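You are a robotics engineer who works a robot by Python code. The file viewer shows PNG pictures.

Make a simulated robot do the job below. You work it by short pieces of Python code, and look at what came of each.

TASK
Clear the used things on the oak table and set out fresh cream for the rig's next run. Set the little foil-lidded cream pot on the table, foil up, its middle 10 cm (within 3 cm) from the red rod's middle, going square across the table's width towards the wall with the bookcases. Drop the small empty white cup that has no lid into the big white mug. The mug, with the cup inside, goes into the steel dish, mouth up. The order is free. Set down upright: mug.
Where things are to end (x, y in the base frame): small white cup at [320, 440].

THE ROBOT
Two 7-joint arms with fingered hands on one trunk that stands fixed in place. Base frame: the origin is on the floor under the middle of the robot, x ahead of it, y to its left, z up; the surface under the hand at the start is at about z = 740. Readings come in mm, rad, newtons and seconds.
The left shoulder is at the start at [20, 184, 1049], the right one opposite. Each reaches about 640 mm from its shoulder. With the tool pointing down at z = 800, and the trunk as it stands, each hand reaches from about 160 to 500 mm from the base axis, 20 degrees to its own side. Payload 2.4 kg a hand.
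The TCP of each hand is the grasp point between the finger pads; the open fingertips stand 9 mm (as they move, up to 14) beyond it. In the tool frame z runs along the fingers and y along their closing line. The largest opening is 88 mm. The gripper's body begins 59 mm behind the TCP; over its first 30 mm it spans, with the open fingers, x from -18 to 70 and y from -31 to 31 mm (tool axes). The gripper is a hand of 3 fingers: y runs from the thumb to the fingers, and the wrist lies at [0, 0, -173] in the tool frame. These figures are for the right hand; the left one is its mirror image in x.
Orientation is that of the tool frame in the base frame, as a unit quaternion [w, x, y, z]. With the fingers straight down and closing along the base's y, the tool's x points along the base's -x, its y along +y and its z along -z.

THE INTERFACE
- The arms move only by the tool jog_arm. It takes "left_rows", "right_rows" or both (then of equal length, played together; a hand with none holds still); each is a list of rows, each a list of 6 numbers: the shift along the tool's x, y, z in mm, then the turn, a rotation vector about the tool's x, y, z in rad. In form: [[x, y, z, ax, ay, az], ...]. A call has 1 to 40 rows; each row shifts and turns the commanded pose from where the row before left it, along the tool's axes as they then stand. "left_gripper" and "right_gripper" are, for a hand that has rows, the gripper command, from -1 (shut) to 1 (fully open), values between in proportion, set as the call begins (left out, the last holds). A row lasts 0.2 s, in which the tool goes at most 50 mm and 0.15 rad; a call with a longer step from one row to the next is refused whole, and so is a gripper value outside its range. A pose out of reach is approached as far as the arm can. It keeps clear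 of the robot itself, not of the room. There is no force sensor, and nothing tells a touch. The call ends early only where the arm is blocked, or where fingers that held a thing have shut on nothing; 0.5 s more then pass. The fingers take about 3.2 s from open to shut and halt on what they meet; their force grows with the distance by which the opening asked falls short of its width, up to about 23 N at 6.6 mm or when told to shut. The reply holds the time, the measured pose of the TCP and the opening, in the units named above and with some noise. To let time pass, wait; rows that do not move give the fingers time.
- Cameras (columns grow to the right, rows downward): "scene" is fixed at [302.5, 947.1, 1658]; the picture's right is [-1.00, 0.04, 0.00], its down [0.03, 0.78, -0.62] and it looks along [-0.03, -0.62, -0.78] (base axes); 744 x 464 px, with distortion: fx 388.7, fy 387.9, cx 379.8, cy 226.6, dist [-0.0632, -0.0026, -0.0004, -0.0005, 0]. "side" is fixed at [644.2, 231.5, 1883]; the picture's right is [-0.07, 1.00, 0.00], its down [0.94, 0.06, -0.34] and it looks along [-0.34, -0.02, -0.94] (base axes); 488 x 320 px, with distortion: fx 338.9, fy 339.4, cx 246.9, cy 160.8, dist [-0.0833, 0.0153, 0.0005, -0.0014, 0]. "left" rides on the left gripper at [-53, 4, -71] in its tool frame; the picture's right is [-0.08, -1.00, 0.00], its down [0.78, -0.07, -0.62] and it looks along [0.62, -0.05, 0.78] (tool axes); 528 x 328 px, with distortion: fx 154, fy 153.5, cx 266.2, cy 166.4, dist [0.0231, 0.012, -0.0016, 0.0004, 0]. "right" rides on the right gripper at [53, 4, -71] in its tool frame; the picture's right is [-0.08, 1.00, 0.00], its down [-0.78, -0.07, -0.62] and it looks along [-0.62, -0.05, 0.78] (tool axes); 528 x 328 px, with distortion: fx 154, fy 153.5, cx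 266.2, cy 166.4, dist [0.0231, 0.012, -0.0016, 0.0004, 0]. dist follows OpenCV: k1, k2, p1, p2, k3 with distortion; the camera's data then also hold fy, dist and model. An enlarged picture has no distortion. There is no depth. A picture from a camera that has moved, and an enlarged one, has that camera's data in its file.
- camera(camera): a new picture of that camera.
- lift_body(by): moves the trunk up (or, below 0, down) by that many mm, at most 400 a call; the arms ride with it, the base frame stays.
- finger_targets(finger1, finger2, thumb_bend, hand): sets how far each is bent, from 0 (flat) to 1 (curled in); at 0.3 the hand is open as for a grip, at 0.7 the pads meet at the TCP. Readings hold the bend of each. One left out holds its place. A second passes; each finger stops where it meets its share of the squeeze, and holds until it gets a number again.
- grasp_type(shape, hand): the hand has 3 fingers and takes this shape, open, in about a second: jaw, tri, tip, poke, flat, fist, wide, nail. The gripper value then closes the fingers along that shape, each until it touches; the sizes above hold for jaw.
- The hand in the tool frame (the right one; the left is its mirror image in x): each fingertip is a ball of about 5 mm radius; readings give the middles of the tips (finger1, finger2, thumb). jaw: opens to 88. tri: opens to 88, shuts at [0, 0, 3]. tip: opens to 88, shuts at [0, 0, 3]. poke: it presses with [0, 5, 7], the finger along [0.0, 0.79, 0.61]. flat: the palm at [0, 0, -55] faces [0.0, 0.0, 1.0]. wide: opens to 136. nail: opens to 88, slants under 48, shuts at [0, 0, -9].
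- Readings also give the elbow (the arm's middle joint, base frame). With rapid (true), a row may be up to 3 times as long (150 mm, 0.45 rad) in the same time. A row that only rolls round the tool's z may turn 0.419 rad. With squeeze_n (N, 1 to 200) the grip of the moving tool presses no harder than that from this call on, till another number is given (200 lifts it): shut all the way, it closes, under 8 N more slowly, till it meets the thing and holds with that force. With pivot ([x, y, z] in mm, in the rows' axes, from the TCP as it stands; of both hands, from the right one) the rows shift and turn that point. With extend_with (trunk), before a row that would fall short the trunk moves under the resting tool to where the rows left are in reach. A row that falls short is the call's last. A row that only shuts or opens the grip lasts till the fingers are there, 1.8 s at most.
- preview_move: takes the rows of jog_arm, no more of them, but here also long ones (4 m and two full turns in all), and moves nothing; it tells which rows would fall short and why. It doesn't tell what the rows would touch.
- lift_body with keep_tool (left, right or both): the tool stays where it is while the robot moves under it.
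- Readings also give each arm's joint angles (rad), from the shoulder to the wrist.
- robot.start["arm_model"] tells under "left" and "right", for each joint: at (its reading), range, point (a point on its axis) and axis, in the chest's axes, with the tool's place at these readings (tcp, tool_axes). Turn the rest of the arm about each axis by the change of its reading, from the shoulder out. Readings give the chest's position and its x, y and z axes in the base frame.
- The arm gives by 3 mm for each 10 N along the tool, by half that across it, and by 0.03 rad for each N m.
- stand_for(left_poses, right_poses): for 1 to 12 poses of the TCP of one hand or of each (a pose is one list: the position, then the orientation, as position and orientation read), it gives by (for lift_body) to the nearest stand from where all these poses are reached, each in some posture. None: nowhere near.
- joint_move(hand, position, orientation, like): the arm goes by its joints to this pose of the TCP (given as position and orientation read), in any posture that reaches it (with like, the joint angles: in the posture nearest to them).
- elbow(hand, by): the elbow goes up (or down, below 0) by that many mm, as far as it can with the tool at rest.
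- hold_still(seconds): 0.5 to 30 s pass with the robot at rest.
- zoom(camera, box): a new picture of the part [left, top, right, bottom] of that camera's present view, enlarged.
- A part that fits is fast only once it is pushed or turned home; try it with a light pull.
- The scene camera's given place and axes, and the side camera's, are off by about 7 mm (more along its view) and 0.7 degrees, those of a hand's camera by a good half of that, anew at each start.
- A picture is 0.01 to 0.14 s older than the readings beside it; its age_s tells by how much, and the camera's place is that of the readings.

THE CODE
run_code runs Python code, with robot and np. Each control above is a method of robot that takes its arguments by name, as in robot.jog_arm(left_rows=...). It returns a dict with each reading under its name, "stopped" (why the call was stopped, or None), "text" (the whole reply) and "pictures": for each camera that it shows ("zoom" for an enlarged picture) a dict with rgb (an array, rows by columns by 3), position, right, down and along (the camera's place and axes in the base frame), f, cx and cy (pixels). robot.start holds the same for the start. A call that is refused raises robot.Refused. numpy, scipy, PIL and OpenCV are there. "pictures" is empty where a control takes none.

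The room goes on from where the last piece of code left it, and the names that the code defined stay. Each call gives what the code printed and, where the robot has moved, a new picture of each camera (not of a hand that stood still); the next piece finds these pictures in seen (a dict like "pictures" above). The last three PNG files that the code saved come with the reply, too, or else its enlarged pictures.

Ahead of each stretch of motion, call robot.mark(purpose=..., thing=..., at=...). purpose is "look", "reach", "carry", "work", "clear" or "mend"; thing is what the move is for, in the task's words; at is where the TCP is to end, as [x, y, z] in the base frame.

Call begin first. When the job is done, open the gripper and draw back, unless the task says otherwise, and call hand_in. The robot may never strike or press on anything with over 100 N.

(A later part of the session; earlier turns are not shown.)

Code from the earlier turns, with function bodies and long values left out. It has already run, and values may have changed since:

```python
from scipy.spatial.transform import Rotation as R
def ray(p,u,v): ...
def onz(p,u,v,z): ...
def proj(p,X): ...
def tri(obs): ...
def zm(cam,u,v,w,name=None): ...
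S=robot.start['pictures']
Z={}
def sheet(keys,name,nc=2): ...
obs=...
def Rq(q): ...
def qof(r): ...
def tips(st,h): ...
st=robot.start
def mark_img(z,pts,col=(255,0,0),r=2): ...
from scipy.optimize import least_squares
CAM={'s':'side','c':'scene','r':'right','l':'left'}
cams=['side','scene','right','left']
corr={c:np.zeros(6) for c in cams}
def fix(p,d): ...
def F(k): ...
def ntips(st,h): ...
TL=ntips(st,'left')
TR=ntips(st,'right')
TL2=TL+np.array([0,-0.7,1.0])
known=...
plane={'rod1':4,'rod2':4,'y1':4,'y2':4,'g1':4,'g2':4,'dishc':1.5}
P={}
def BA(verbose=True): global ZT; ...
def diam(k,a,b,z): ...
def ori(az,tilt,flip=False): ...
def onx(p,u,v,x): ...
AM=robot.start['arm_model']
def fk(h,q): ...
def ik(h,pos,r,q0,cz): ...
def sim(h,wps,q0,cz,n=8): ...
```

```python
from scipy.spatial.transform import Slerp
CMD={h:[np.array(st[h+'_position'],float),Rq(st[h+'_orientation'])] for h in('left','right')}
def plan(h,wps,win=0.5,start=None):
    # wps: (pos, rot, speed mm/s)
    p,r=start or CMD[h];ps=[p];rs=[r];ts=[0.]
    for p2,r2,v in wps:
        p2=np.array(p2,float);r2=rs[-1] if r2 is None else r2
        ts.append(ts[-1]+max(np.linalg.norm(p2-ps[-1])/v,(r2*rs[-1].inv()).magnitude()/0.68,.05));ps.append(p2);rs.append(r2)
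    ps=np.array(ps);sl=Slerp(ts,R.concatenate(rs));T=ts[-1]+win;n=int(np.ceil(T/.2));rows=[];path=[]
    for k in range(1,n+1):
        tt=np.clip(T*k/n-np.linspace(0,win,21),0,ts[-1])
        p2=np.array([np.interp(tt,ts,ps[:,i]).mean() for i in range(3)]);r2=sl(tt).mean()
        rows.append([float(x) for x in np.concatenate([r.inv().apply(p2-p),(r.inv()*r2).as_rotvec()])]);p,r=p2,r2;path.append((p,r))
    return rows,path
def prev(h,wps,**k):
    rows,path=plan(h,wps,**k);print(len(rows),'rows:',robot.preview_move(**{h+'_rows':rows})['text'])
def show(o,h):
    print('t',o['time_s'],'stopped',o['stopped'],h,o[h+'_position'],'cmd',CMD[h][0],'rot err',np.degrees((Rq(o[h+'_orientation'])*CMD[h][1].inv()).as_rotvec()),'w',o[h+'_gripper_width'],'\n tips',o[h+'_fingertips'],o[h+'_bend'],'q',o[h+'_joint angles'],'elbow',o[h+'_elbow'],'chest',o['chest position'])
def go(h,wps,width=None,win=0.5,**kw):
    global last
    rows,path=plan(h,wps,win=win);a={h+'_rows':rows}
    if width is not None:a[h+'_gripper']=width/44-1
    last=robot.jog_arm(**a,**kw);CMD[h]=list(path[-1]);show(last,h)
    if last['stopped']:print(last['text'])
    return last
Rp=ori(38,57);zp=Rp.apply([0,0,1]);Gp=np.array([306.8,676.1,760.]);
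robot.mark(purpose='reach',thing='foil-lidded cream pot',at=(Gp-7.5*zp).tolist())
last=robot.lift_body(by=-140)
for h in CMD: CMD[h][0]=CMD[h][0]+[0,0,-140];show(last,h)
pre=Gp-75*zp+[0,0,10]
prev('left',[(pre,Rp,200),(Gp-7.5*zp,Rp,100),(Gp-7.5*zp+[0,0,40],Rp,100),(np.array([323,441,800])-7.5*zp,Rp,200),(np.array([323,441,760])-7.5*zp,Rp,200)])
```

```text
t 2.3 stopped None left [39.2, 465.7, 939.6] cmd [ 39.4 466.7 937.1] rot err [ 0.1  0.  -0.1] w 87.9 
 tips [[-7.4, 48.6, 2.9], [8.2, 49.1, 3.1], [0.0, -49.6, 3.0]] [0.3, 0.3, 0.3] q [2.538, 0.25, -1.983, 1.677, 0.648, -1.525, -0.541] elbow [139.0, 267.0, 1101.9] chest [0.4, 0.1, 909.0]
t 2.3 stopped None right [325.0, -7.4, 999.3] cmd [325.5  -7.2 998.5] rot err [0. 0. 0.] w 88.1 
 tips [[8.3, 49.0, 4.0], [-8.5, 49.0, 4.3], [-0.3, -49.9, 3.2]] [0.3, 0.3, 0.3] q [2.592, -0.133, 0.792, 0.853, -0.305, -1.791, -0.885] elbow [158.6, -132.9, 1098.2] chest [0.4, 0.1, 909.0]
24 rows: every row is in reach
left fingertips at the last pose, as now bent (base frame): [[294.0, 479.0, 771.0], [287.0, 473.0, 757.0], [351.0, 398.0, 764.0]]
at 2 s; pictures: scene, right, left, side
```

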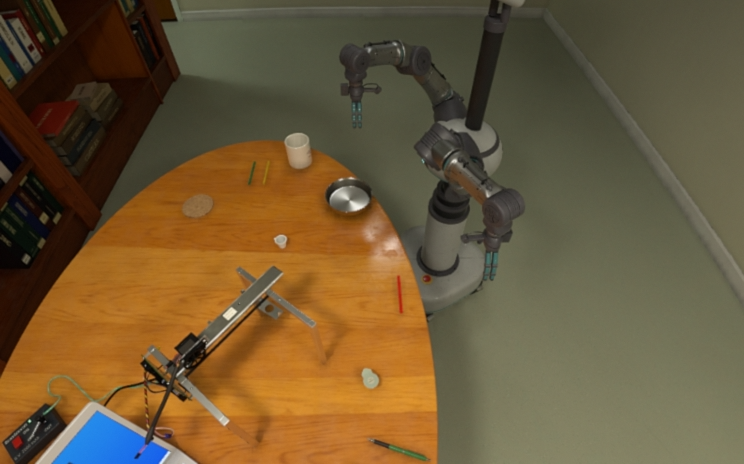

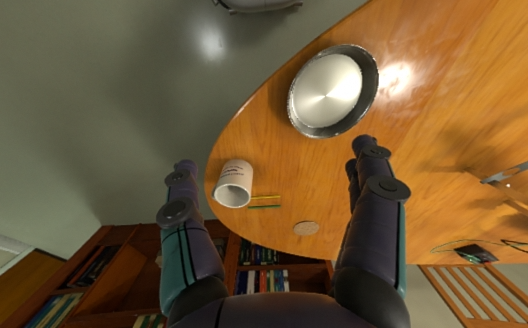

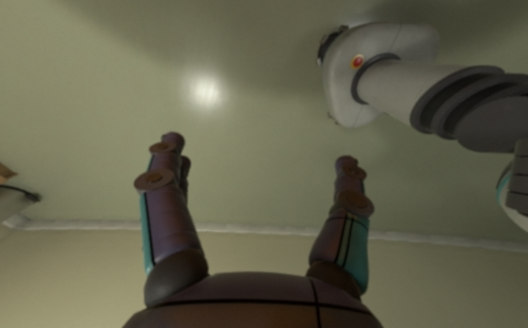

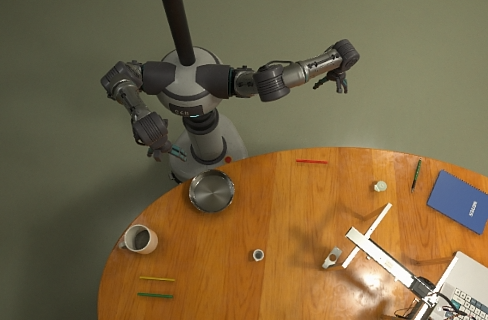

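```python
CMD['left'][0]=np.array([39.4,465.4,938.7]);CMD['right'][0]=np.array([325.3,-7.3,999.0])
Z['r_mug2']=zm('right',245,188,110);Z['r_dish2']=zm('right',333,90,170)
robot.mark(purpose='reach',thing='foil-lidded cream pot',at=(Gp-7.5*zp).tolist())
o1=go('left',[(pre,Rp,180)],width=66)
pl=robot.camera(camera='left')['pictures']['left'];uv=proj(pl,P['pot'])[0];print(uv)
Z['l_pot']=zm('left',uv[0],uv[1]+8,110)
def circ(c,r,n=36): a=np.linspace(0,2*np.pi,n,endpoint=False);return np.array(c)+r*np.stack([np.cos(a),np.sin(a),0*a],1)
Z['m1']={'rgb':mark_img(F('l_pot'),np.vstack([P['pot'],circ(P['pot'],17.3),circ([*P['pot'][:2],ZT],10.6)]),r=1)}
Z['c_l1']=zm('scene',385,365,124);Z['s_l1']=zm('side',378,172,82)
Z['m2']={'rgb':mark_img(F('c_l1'),tips(o1,'left'))};Z['m3']={'rgb':mark_img(F('s_l1'),tips(o1,'left'))}
sheet(['m1','l_pot','m2','m3'],'a.png');sheet(['r_mug2','r_dish2'],'b.png')
```

```text
t 5.0 stopped None left [258.8, 637.3, 809.9] cmd [257.2 637.4 810.8] rot err [-0.1 -0.1 -0.1] w 64.7 
 tips [[-8.6, 38.1, 3.6], [8.0, 38.3, 3.1], [-0.3, -38.7, 3.1]] [0.4, 0.4, 0.41] q [2.414, 0.724, -1.159, 1.412, 1.948, -0.761, -0.4] elbow [134.1, 361.3, 1026.2] chest [0.4, 0.2, 908.6]
[266.7 110.6]
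at 5 s; pictures: scene, left, side, a.png, b.png
```

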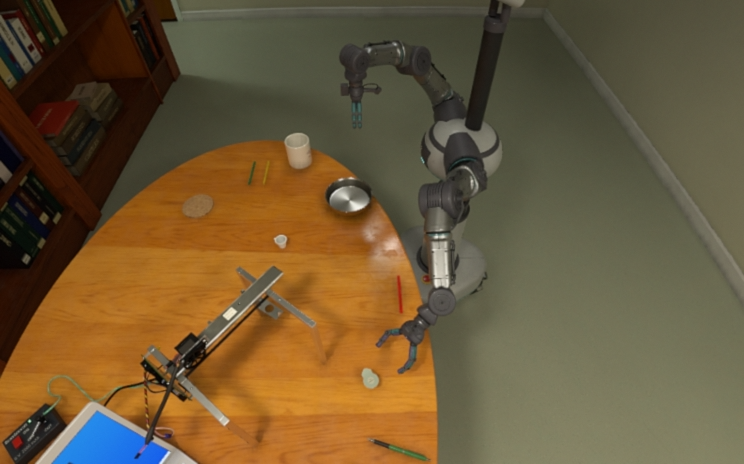

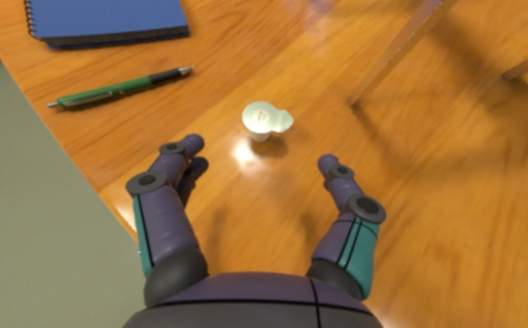

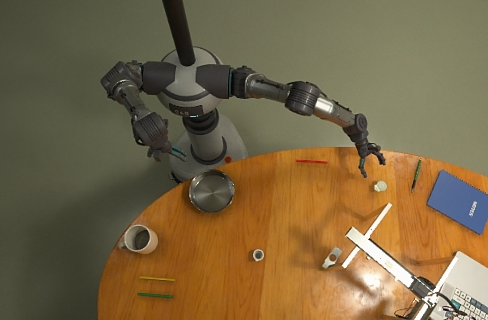

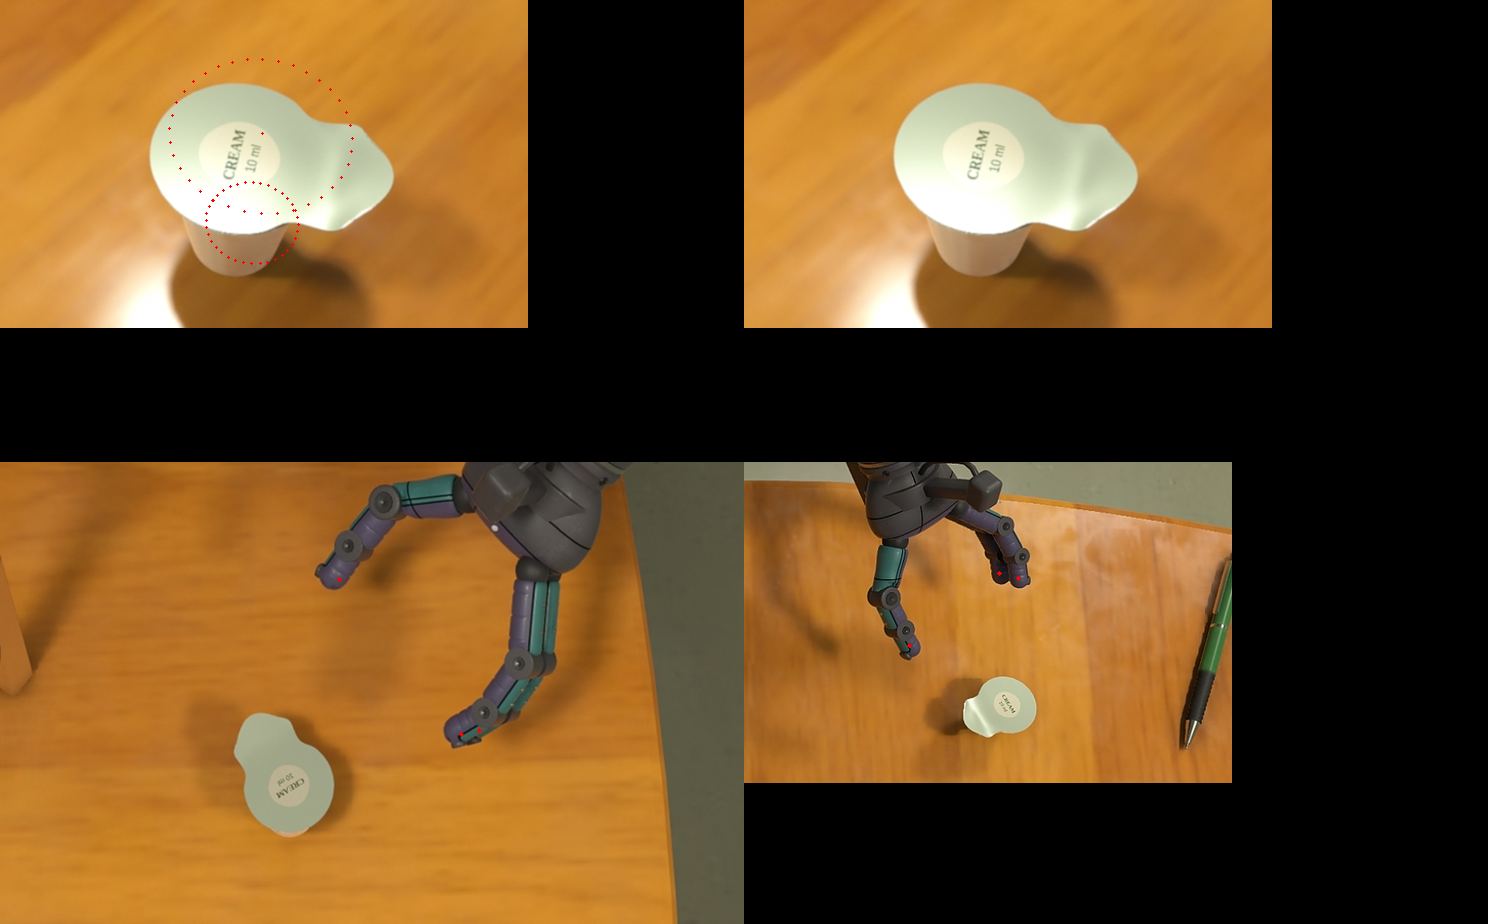

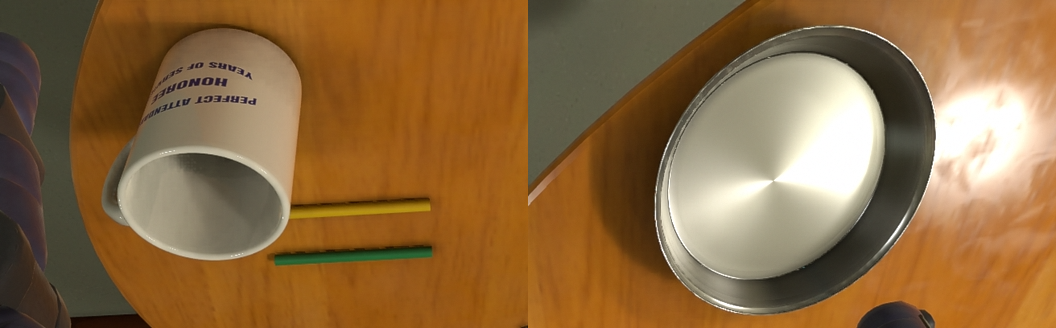

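```python
Z['l_f1']=zm('left',195,155,88);Z['l_t1']=zm('left',328,160,88);Z['l_pen']=zm('left',180,75,88);Z['c_pen']=zm('scene',398,425,124)
sheet(['l_f1','l_t1','l_pen','c_pen'],'a.png')
for k in ['l_pot','l_f1','l_t1','l_pen']: print(Z[k]['position'],Z[k]['along'].round(4).tolist(),proj(F(k),tips(o1,'left')).round().tolist())
print(fk('left',o1['left_joint angles'])[0]+[0,0,908.8], np.array(o1['left_position'])+Rq(o1['left_orientation']).apply([-52.6,4.4,-71.5]))
```

```text
[231.2 623.4 891.4] [0.2846, 0.1507, -0.9468] [[-65.0, 277.0], [-43.0, 395.0], [578.0, 383.0]]
[231.2 623.4 891.4] [0.2846, 0.1507, -0.9468] [[275.0, 87.0], [303.0, 234.0], [1071.0, 219.0]]
[231.2 623.4 891.4] [0.2846, 0.1507, -0.9468] [[-509.0, 58.0], [-481.0, 204.0], [288.0, 190.0]]
[231.2 623.4 891.4] [0.2846, 0.1507, -0.9468] [[358.0, 557.0], [386.0, 704.0], [1162.0, 690.0]]
[259.  636.5 809.9] [231.2 621.7 892.9]
at 5 s; pictures: a.png
```

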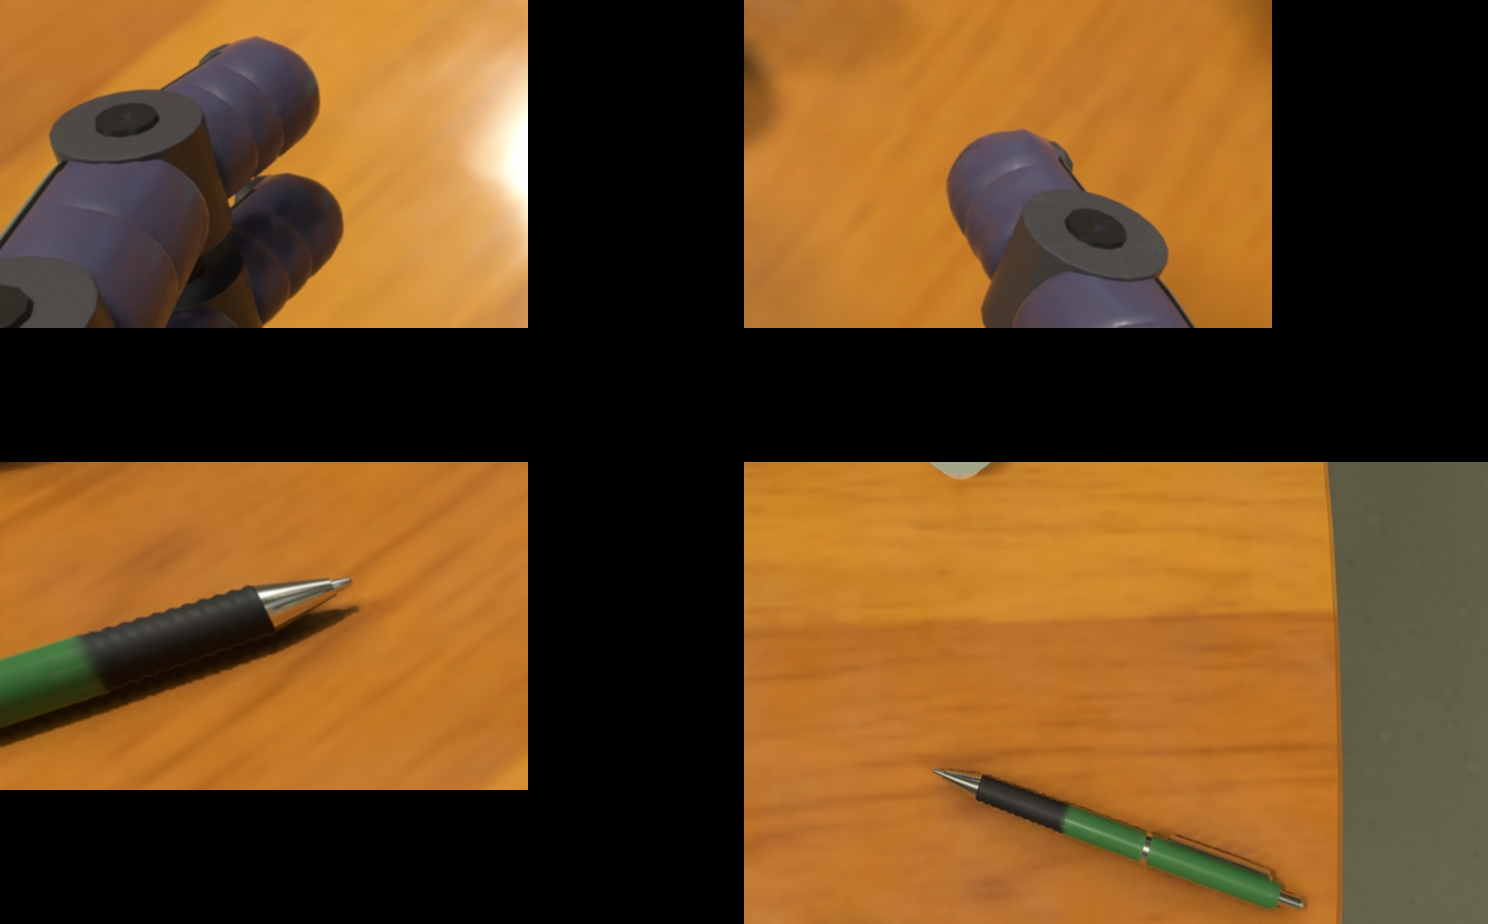

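```python
T1=tips(o1,'left')
known+=[('c_l1',334,112,T1[2]),('c_l1',458,266,T1[0]),('s_l1',167,186,T1[2]),('s_l1',276,116,T1[0]),('s_l1',257,112,T1[1]),('l_f1',262,94,T1[0]),('l_f1',292,223,T1[1]),('l_t1',257,183,T1[2])]
obs['pot']+=[('l_pot',239.5,157)]
obs['pen']=[('l_pen',351,581-462),('c_pen',934-744,770-462),('s_l1',1186-744,749-462)];plane['pen']=5
obs['dishc'].append(('r_dish2',773-528,180));obs['mugrim'].append(('r_mug2',204,203));obs['y2'].append(('r_mug2',430,204));obs['g1'].append(('r_mug2',276,260));obs['g2'].append(('r_mug2',431,252))
obs['hole']=[('s_rig',136,212),('c_rig',357,200)]
obs['tabtip']=[('l_pot',394,176),('c_l1',249,717-462),('s_l1',965-744,725-462)]
obs['tabA']=[('l_pot',358,126),('c_l1',234,752-462),('s_l1',988-744,737-462)]
obs['tabB']=[('l_pot',338,230),('c_l1',290,721-462),('s_l1',966-744,702-462)]
BA()
print(diam('l_pot',(150,156),(239.5,157),P['pot'][2]),diam('c_pot',(333,247),(422,245),P['pot'][2])/2)
Z['m1']={'rgb':mark_img(F('l_pot'),np.vstack([P['pot'],circ(P['pot'],17.3),circ([*P['pot'][:2],ZT],10.)]),r=1)};sheet(['m1'],'a.png',1)
for k in ('tabtip','tabA','tabB'): print(k,R.from_euler('z',-38,degrees=True).apply(P[k]-P['pot']))
```

```text
cost 41.28807640046293 175 table 740.2654401612931
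side [-2.2 -0.7  9.2] [-0.19, 0.34, 0.07]
scene [  4.2  -4.5 -13.5] [0.33, -0.06, -0.39]
right [-4.1 -1.9  0.4] [0.04, -0.13, -0.35]
left [ 2.5 -0.3 -2.4] [0.25, 0.05, 0.25]
dishc [360.4  98.3 743.9] [0.6, 1.1, 0.2, 1.2]
mugrim [ 536.8 -106.7  832.4] [0.1, 0.2, 0.4, 0.7]
cuprim [556.9 266.1 770.2] [0.1, 0.1]
pot [304.8 676.9 770.8] [0.2, 0.4, 0.4]
rod1 [221.9 384.7 744. ] [0.0, 0.0]
rod2 [221.8 497.1 744.2] [0.1, 0.1]
y1 [ 651.8 -107.1  744.1] [0.7, 0.9, 0.3]
y2 [651.1   5.9 743.6] [0.2, 1.3, 0.2, 1.2]
g1 [ 701.5 -106.9  744. ] [0.4, 1.3, 0.5, 1.4]
g2 [701.2   5.7 743.7] [0.2, 0.7, 0.1, 0.5]
pen [317.8 793.1 745. ] [0.2, 0.3, 0.2]
hole [554.  498.3 792.6] [0.1, 0.1]
tabtip [319.9 650.8 773.4] [0.4, 0.2, 0.6]
tabA [325.8 663.8 771.9] [0.3, 0.4, 0.1]
tabB [304.3 652.4 771.4] [0.1, 0.5, 0.4]
17.409369193003858 17.356092714114023
tabtip [ -4.2 -29.9   2.6]
tabA [  8.5 -23.3   1.2]
tabB [-15.5 -19.    0.6]
at 5 s; pictures: a.png
```

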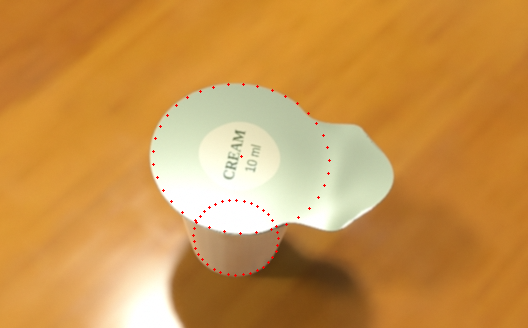

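```python
CMD['left'][0]=np.array([258.8,637.1,809.9])
Gp=np.array([304.6,677.1,755.5])
robot.mark(purpose='reach',thing='foil-lidded cream pot',at=(Gp-3.5*zp).tolist())
o2=go('left',[(Gp-30*zp+[0,0,2],Rp,100),(Gp-3.5*zp,Rp,60)],win=.4)
pl=robot.camera(camera='left')['pictures']['left'];uv=proj(pl,Gp)[0]
Z['l_pot2']=zm('left',uv[0],uv[1],200)
Z['m1']={'rgb':mark_img(F('l_pot2'),np.vstack([P['pot'],circ(P['pot'],17.3),circ([*P['pot'][:2],ZT],10.),tips(o2,'left')]),r=1)}
Z['c_l2']=zm('scene',380,372,124);Z['s_l2']=zm('side',378,182,82)
Z['m2']={'rgb':mark_img(F('c_l2'),tips(o2,'left'))};Z['m3']={'rgb':mark_img(F('s_l2'),tips(o2,'left'))}
sheet(['m1','l_pot2','m2','m3'],'a.png');print(tips(o2,'left'))
```

```text
t 6.8 stopped None left [301.4, 674.9, 758.3] cmd [302.3 675.3 757.4] rot err [-0.2  0.  -0.3] w 64.7 
 tips [[-8.6, 38.1, 3.6], [8.0, 38.3, 3.1], [-0.3, -38.7, 3.1]] [0.4, 0.4, 0.41] q [2.025, 0.955, -0.815, 0.876, 1.805, -0.62, -0.138] elbow [139.8, 392.9, 947.9] chest [0.4, 0.2, 908.6]
[[284.2 709.8 763.4]
 [276.6 704.1 749.8]
 [327.3 646.  757. ]]
at 7 s; pictures: scene, left, side, a.png
```

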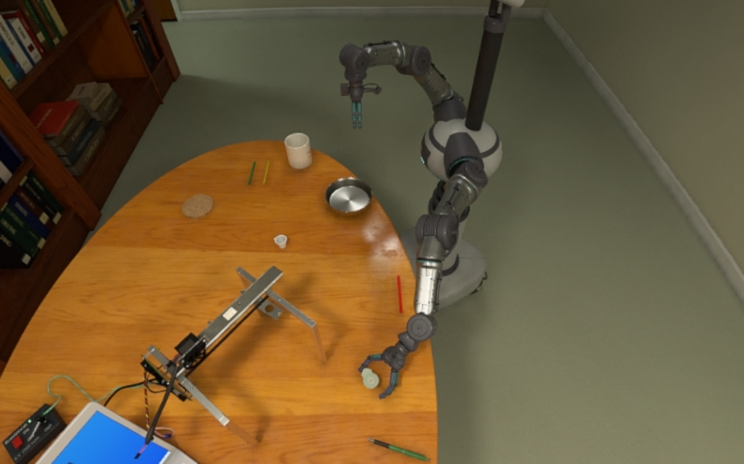

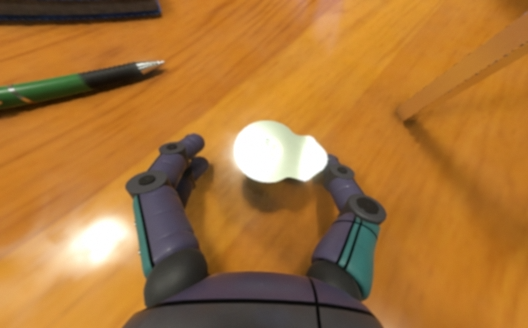

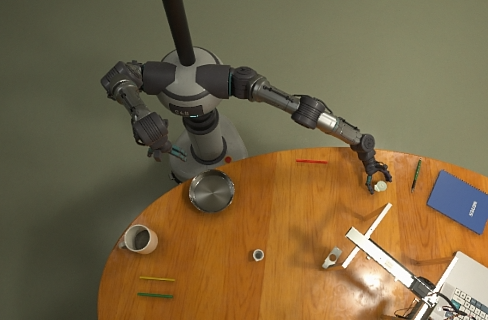

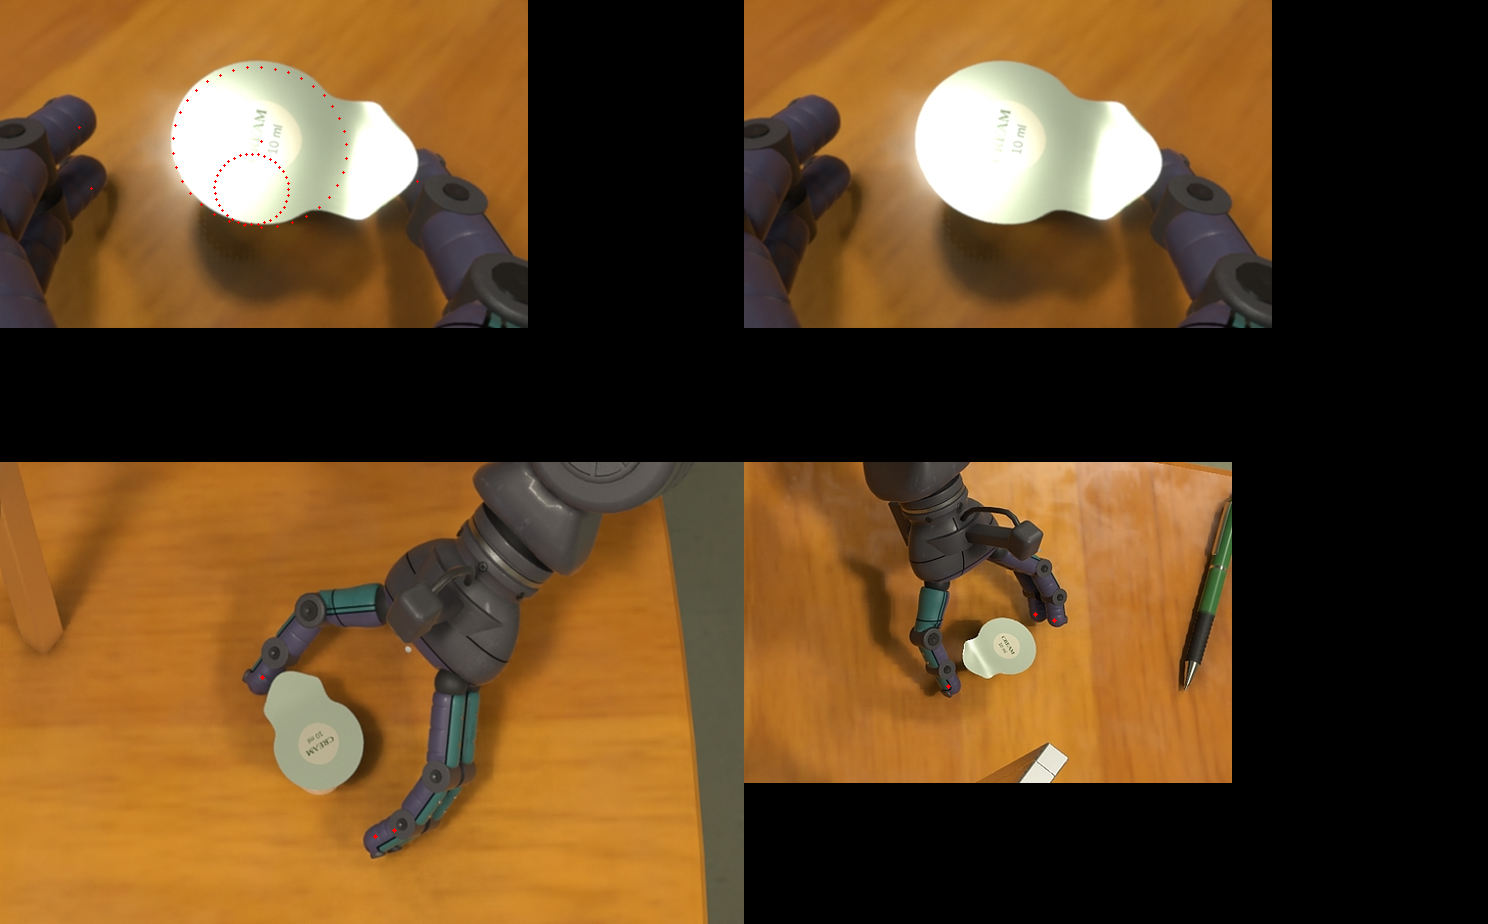

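```python
robot.mark(purpose='reach',thing='foil-lidded cream pot',at=CMD['left'][0].tolist())
o3=robot.jog_arm(left_rows=[[0]*6],left_gripper=-1,squeeze_n=5);show(o3,'left');print(o3['text'])
Z['l_pot3']=zm('left',uv[0],uv[1]+15,200);Z['c_l3']=zm('scene',380,372,124);Z['s_l3']=zm('side',378,182,82)
sheet(['l_pot3','s_l3','c_l3'],'a.png');print(tips(o3,'left'))
```

```text
t 9.3 stopped None left [301.3, 674.8, 758.3] cmd [302.3 675.3 757.4] rot err [-0.2  0.  -0.3] w 18.5 
 tips [[-7.5, 12.6, 3.1], [8.0, 10.9, 3.8], [0.2, -18.7, 3.2]] [0.63, 0.65, 0.59] q [2.026, 0.955, -0.815, 0.878, 1.806, -0.62, -0.14] elbow [139.8, 392.9, 947.9] chest [0.4, 0.2, 908.6]
time_s: 9.3
left_position: [301.3, 674.8, 758.3]
left_orientation: [0.451, -0.285, 0.832, 0.153]
left_gripper_width: 18.5
left_shape: jaw
left_bend: [0.63, 0.65, 0.59]
left_fingertips: [[-7.5, 12.6, 3.1], [8.0, 10.9, 3.8], [0.2, -18.7, 3.2]]
left_joint angles: [2.026, 0.955, -0.815, 0.878, 1.806, -0.62, -0.14]
left_elbow: [139.8, 392.9, 947.9]
right_position: [325.0, -7.4, 999.0]
right_orientation: [0.0, 0.0, 1.0, 0.001]
right_gripper_width: 88.1
right_shape: jaw
right_bend: [0.3, 0.3, 0.3]
right_fingertips: [[8.3, 49.0, 4.0], [-8.5, 49.0, 4.3], [-0.3, -49.9, 3.2]]
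right_joint angles: [2.592, -0.133, 0.792, 0.853, -0.305, -1.791, -0.885]
right_elbow: [158.6, -132.9, 1098.2]
left joints allow a turn about the tool's z of: [3.316, -3.142]
trunk travel left (down, up): [-122.0, 708.0]
chest position: [0.4, 0.2, 908.6]
chest axes: [[1.0, 0.0, -0.0002], [0.0, 1.0, -0.0002], [0.0002, 0.0002, 1.0]]
[[298.9 688.9 762.9]
 [293.7 682.7 749.5]
 [314.8 661.6 756.4]]
at 9 s; pictures: scene, left, side, a.png
```

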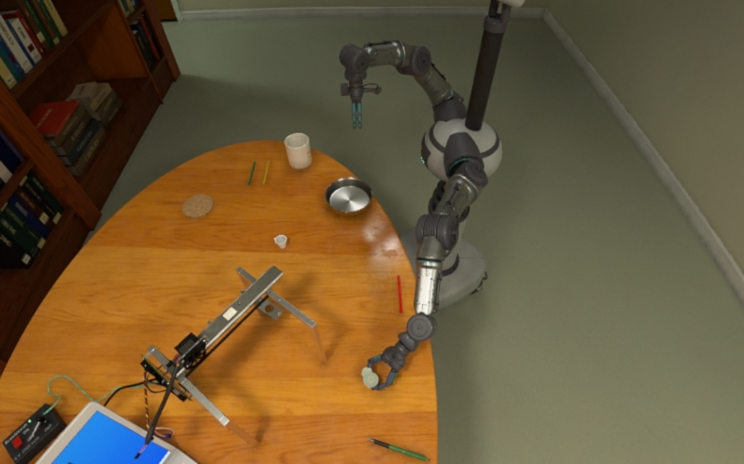

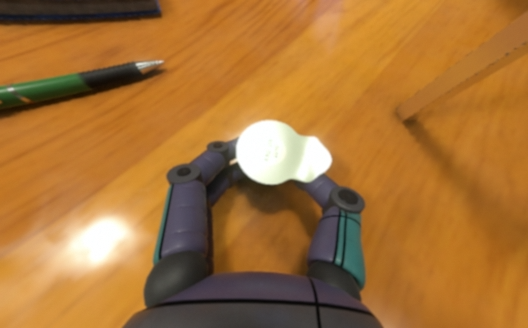

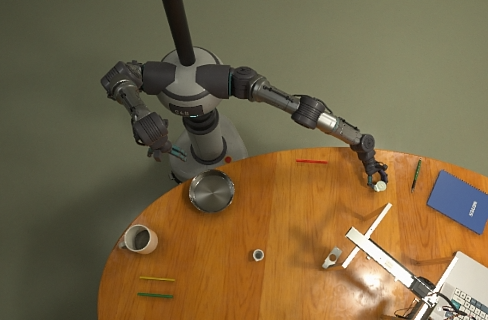

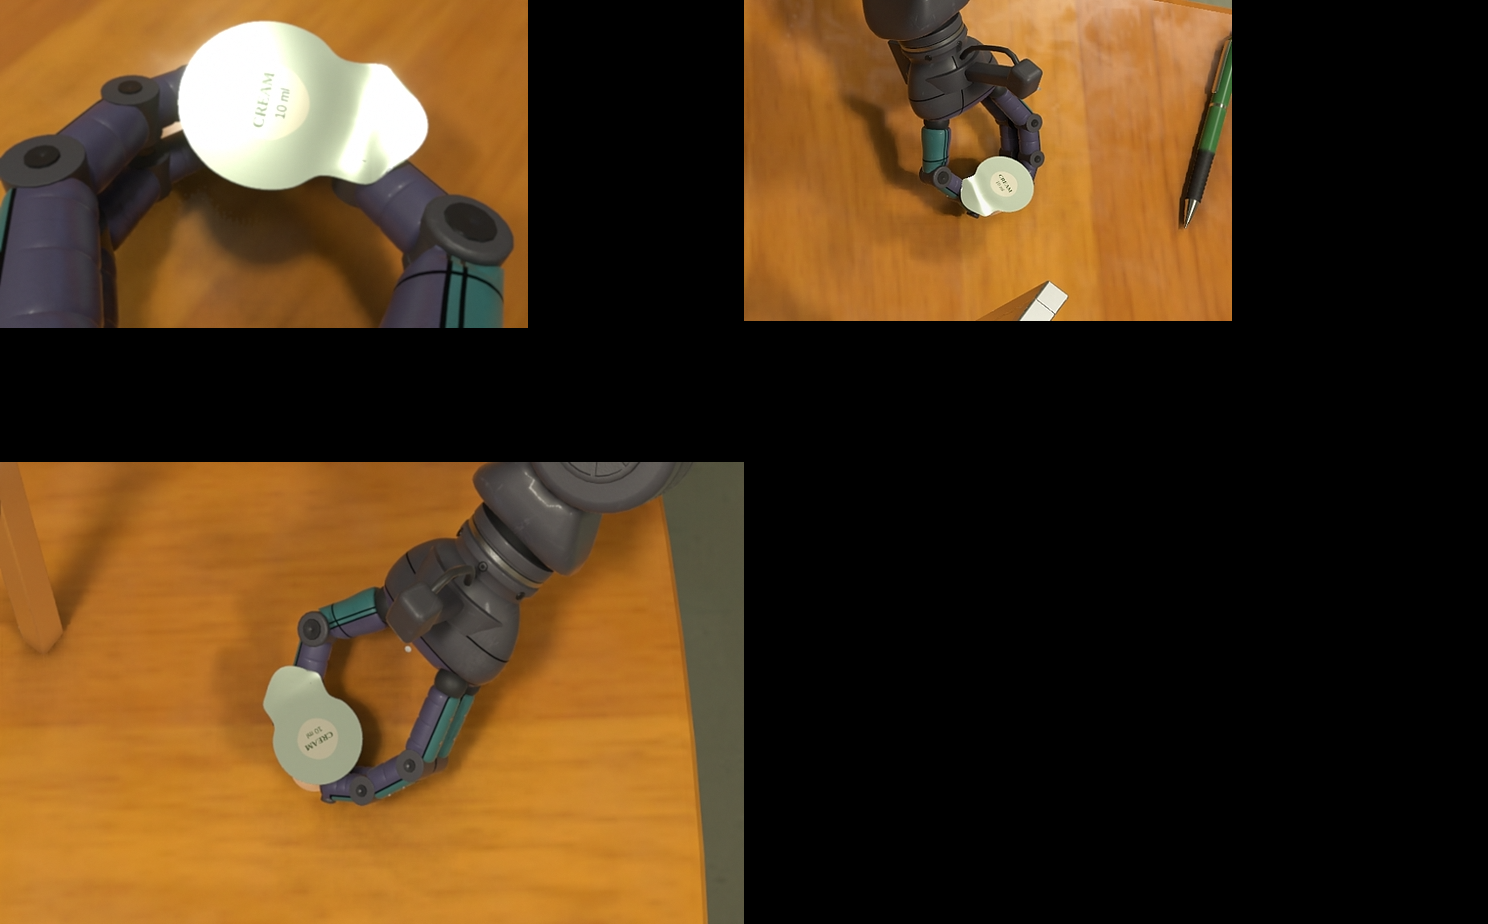

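```python
p0=CMD['left'][0].copy()
tgt=np.array([321.0,440.7,Gp[2]])-3.5*zp+[-2,0,0]
robot.mark(purpose='carry',thing='foil-lidded cream pot',at=tgt.tolist())
o4=go('left',[(p0+[0,-8,35],Rp,70),(tgt+[0,12,38],Rp,170),(tgt+[0,0,18],Rp,80)],win=.5)
Z['l_pot4']=zm('left',uv[0],uv[1],200)
g=np.array(o4['left_position'])+[0,0,8]
Z['c_l4']=zm('scene',*proj(fix(S['scene'],corr['scene']),g)[0],62);Z['s_l4']=zm('side',*proj(fix(S['side'],corr['side']),g)[0],42)
sheet(['l_pot4','s_l4','c_l4'],'a.png');print(tips(o4,'left'))
```

```text
t 12.3 stopped None left [317.4, 439.4, 776.7] cmd [316.7 438.9 775.4] rot err [ 0.1 -0.1 -0.1] w 18.2 
 tips [[-8.1, 12.1, 4.6], [8.0, 10.9, 3.8], [0.1, -18.5, 3.1]] [0.64, 0.65, 0.59] q [2.283, 0.063, -0.817, 2.232, 2.782, -0.88, -0.852] elbow [211.7, 221.2, 1051.2] chest [0.4, 0.1, 909.0]
[[316.5 454.  781. ]
 [309.8 447.3 767.9]
 [330.8 426.4 774.9]]
at 12 s; pictures: scene, left, side, a.png
```

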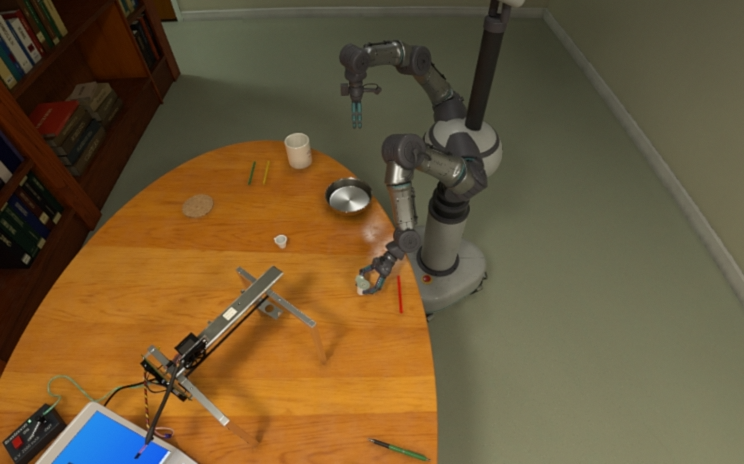

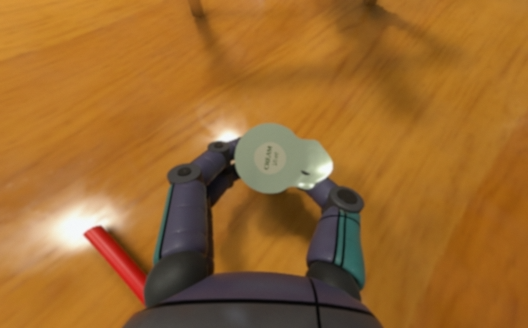

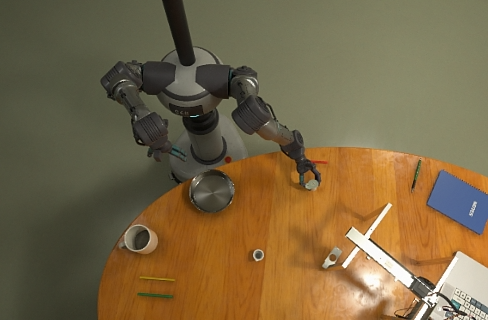

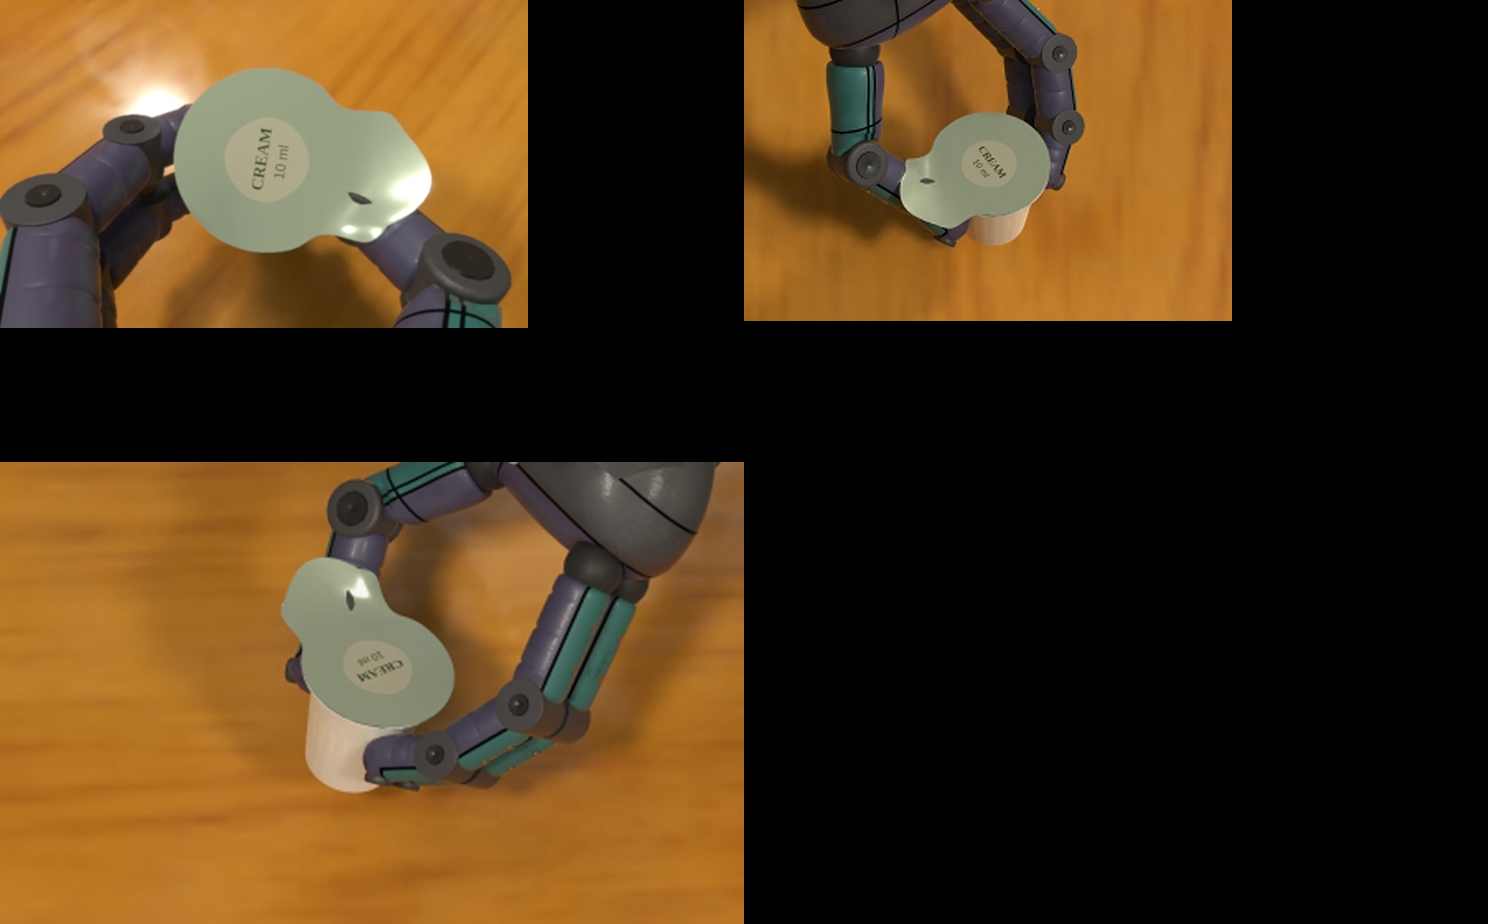

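```python
top,e=tri([(F('l_pot4'),267,159.5),(F('s_l4'),989-744,164),(F('c_l4'),377.5,667-462)]);print(top,e)
bot,e=tri([(F('s_l4'),995-744,216.5),(F('c_l4'),350,757-462)]);print(bot,e,np.linalg.norm(top-bot))
ax=(top-bot)/np.linalg.norm(top-bot)
Rz=R.from_euler('z',-38,degrees=True)
print(np.degrees(np.arcsin(Rz.apply(ax))))
tt=[tri([(F('l_pot4'),*a),(F('s_l4'),b[0]-744,b[1]),(F('c_l4'),c[0],c[1]-462)]) for a,b,c in [((432,180),(904,206),(299,567)),((392,114),(955,228),(281,609)),((368,241),(909,161),(375,572))]]
print(tt)
A=np.array([P['pot'],P['tabtip'],P['tabA'],P['tabB'],P['pot']-[0,0,30.5]]);B=np.array([top]+[t[0] for t in tt]+[bot])
rr,rms=R.align_vectors(B-B.mean(0),A-A.mean(0));print(rms,np.degrees(np.arcsin(Rz.apply(rr.apply([0,0,1])))))
rr2,rms=R.align_vectors(B[:4]-B[:4].mean(0),A[:4]-A[:4].mean(0));print(rms,np.degrees(np.arcsin(Rz.apply(rr2.apply([0,0,1])))))
pts=top+rr.apply(np.vstack([circ([0,0,0],17.4),circ([0,0,-30.5],10)]))
for i,k in enumerate(['l_pot4','s_l4','c_l4']):Z['m%d'%i]={'rgb':mark_img(F(k),pts,r=1)}
sheet(['m0','m1','m2'],'a.png')
```

```text
[318.2 436.  791. ] [0.6, 0.4, 0.2]
[325.7 442.5 763. ] [0.3, 0.3] 29.69975196391454
[-19.6  -1.   70.4]
[(array([334.5, 410.6, 794.2]), [0.5, 1.1, 1.3]), (array([339.4, 424. , 796.8]), [0.5, 0.7, 0.3]), (array([318.5, 412.1, 791.2]), [0.6, 0.5, 0.5])]
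2.9578823877784584 [-16.1   1.2  73.9]
1.883049308590825 [-11.    3.3  78.5]
at 12 s; pictures: a.png
```

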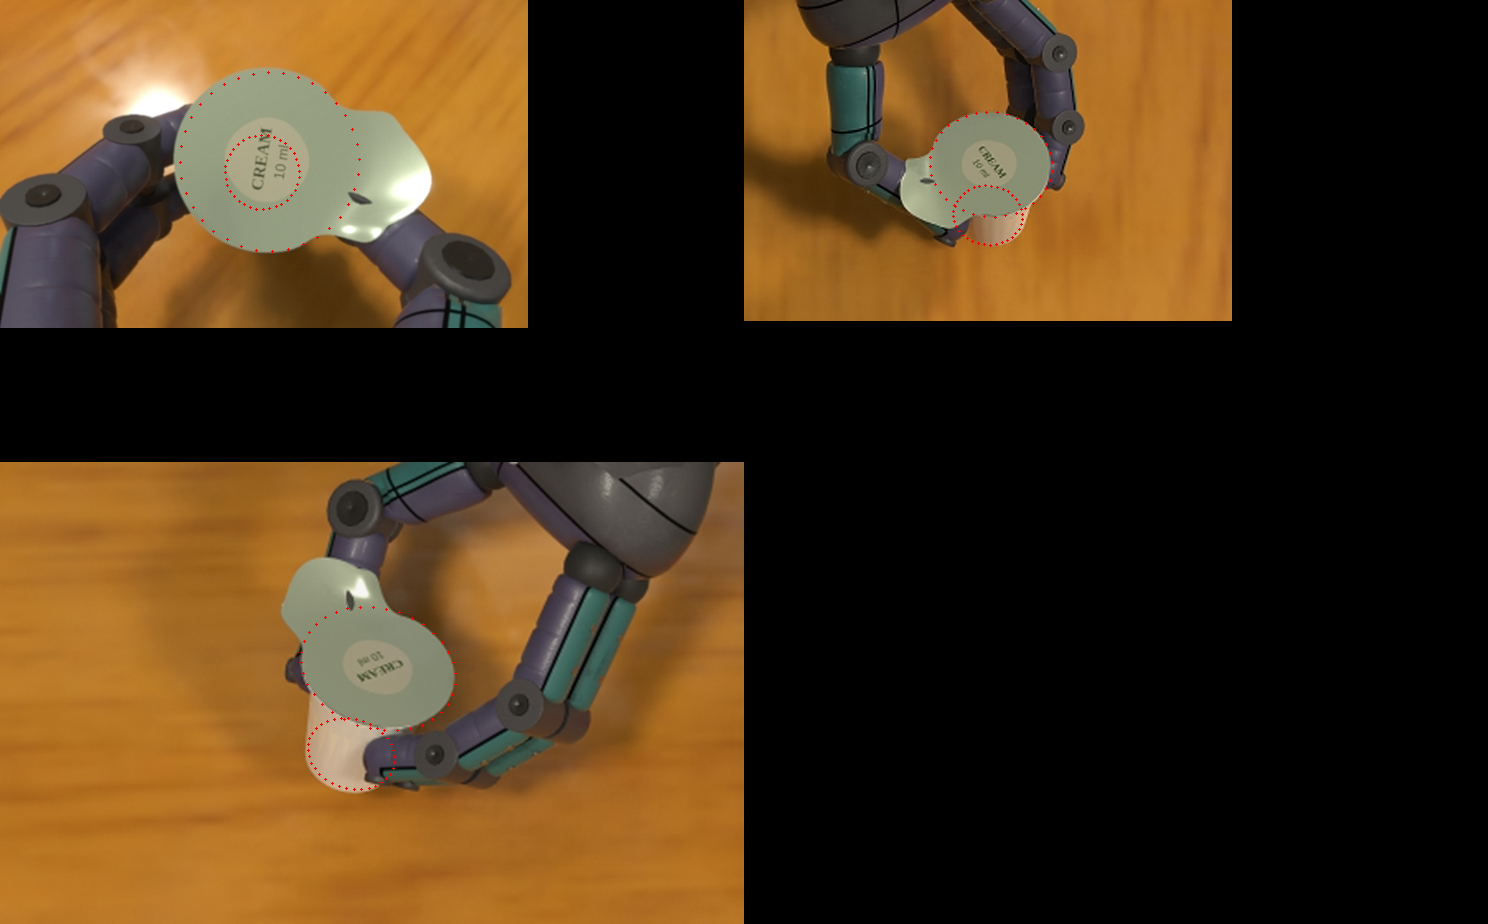

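```python
Rp2=ori(38,38);dR=Rp2*Rp.inv();bot2=top-30.5*ax
pm=np.array(o4['left_position'])
new=np.array([321.3,440.7,740.6])+dR.apply(pm-bot2)+(CMD['left'][0]-pm)
robot.mark(purpose='carry',thing='foil-lidded cream pot',at=new.tolist())
o5=go('left',[(new+[0,0,7],Rp2,25),(new,Rp2,20)],win=.3)
Z['l_pot5']=zm('left',uv[0],uv[1],200)
g=np.array(o5['left_position'])+[0,0,3]
Z['c_l5']=zm('scene',*proj(fix(S['scene'],corr['scene']),g)[0],62);Z['s_l5']=zm('side',*proj(fix(S['side'],corr['side']),g)[0],42)
pts=np.vstack([circ([321.3,440.7,770.8],17.4),circ([321.3,440.7,740.3],10)])
for i,k in enumerate(['l_pot5','s_l5','c_l5']):Z['m%d'%i]={'rgb':mark_img(F(k),pts,r=1)}
sheet(['m0','m1','m2'],'a.png');print(tips(o5,'left'))
```

```text
t 14.0 stopped None left [314.0, 438.8, 756.2] cmd [316.2 440.1 755.8] rot err [ 0.   0.1 -0.2] w 18.1 
 tips [[-8.1, 12.1, 4.6], [8.0, 10.9, 3.8], [0.1, -18.5, 3.1]] [0.64, 0.65, 0.59] q [2.464, 0.234, -0.733, 2.053, 2.337, -0.363, -0.663] elbow [177.5, 256.1, 1075.9] chest [0.4, 0.1, 909.0]
[[313.9 454.  757.6]
 [304.2 445.  748.3]
 [326.8 425.3 753.7]]
at 14 s; pictures: scene, left, side, a.png
```

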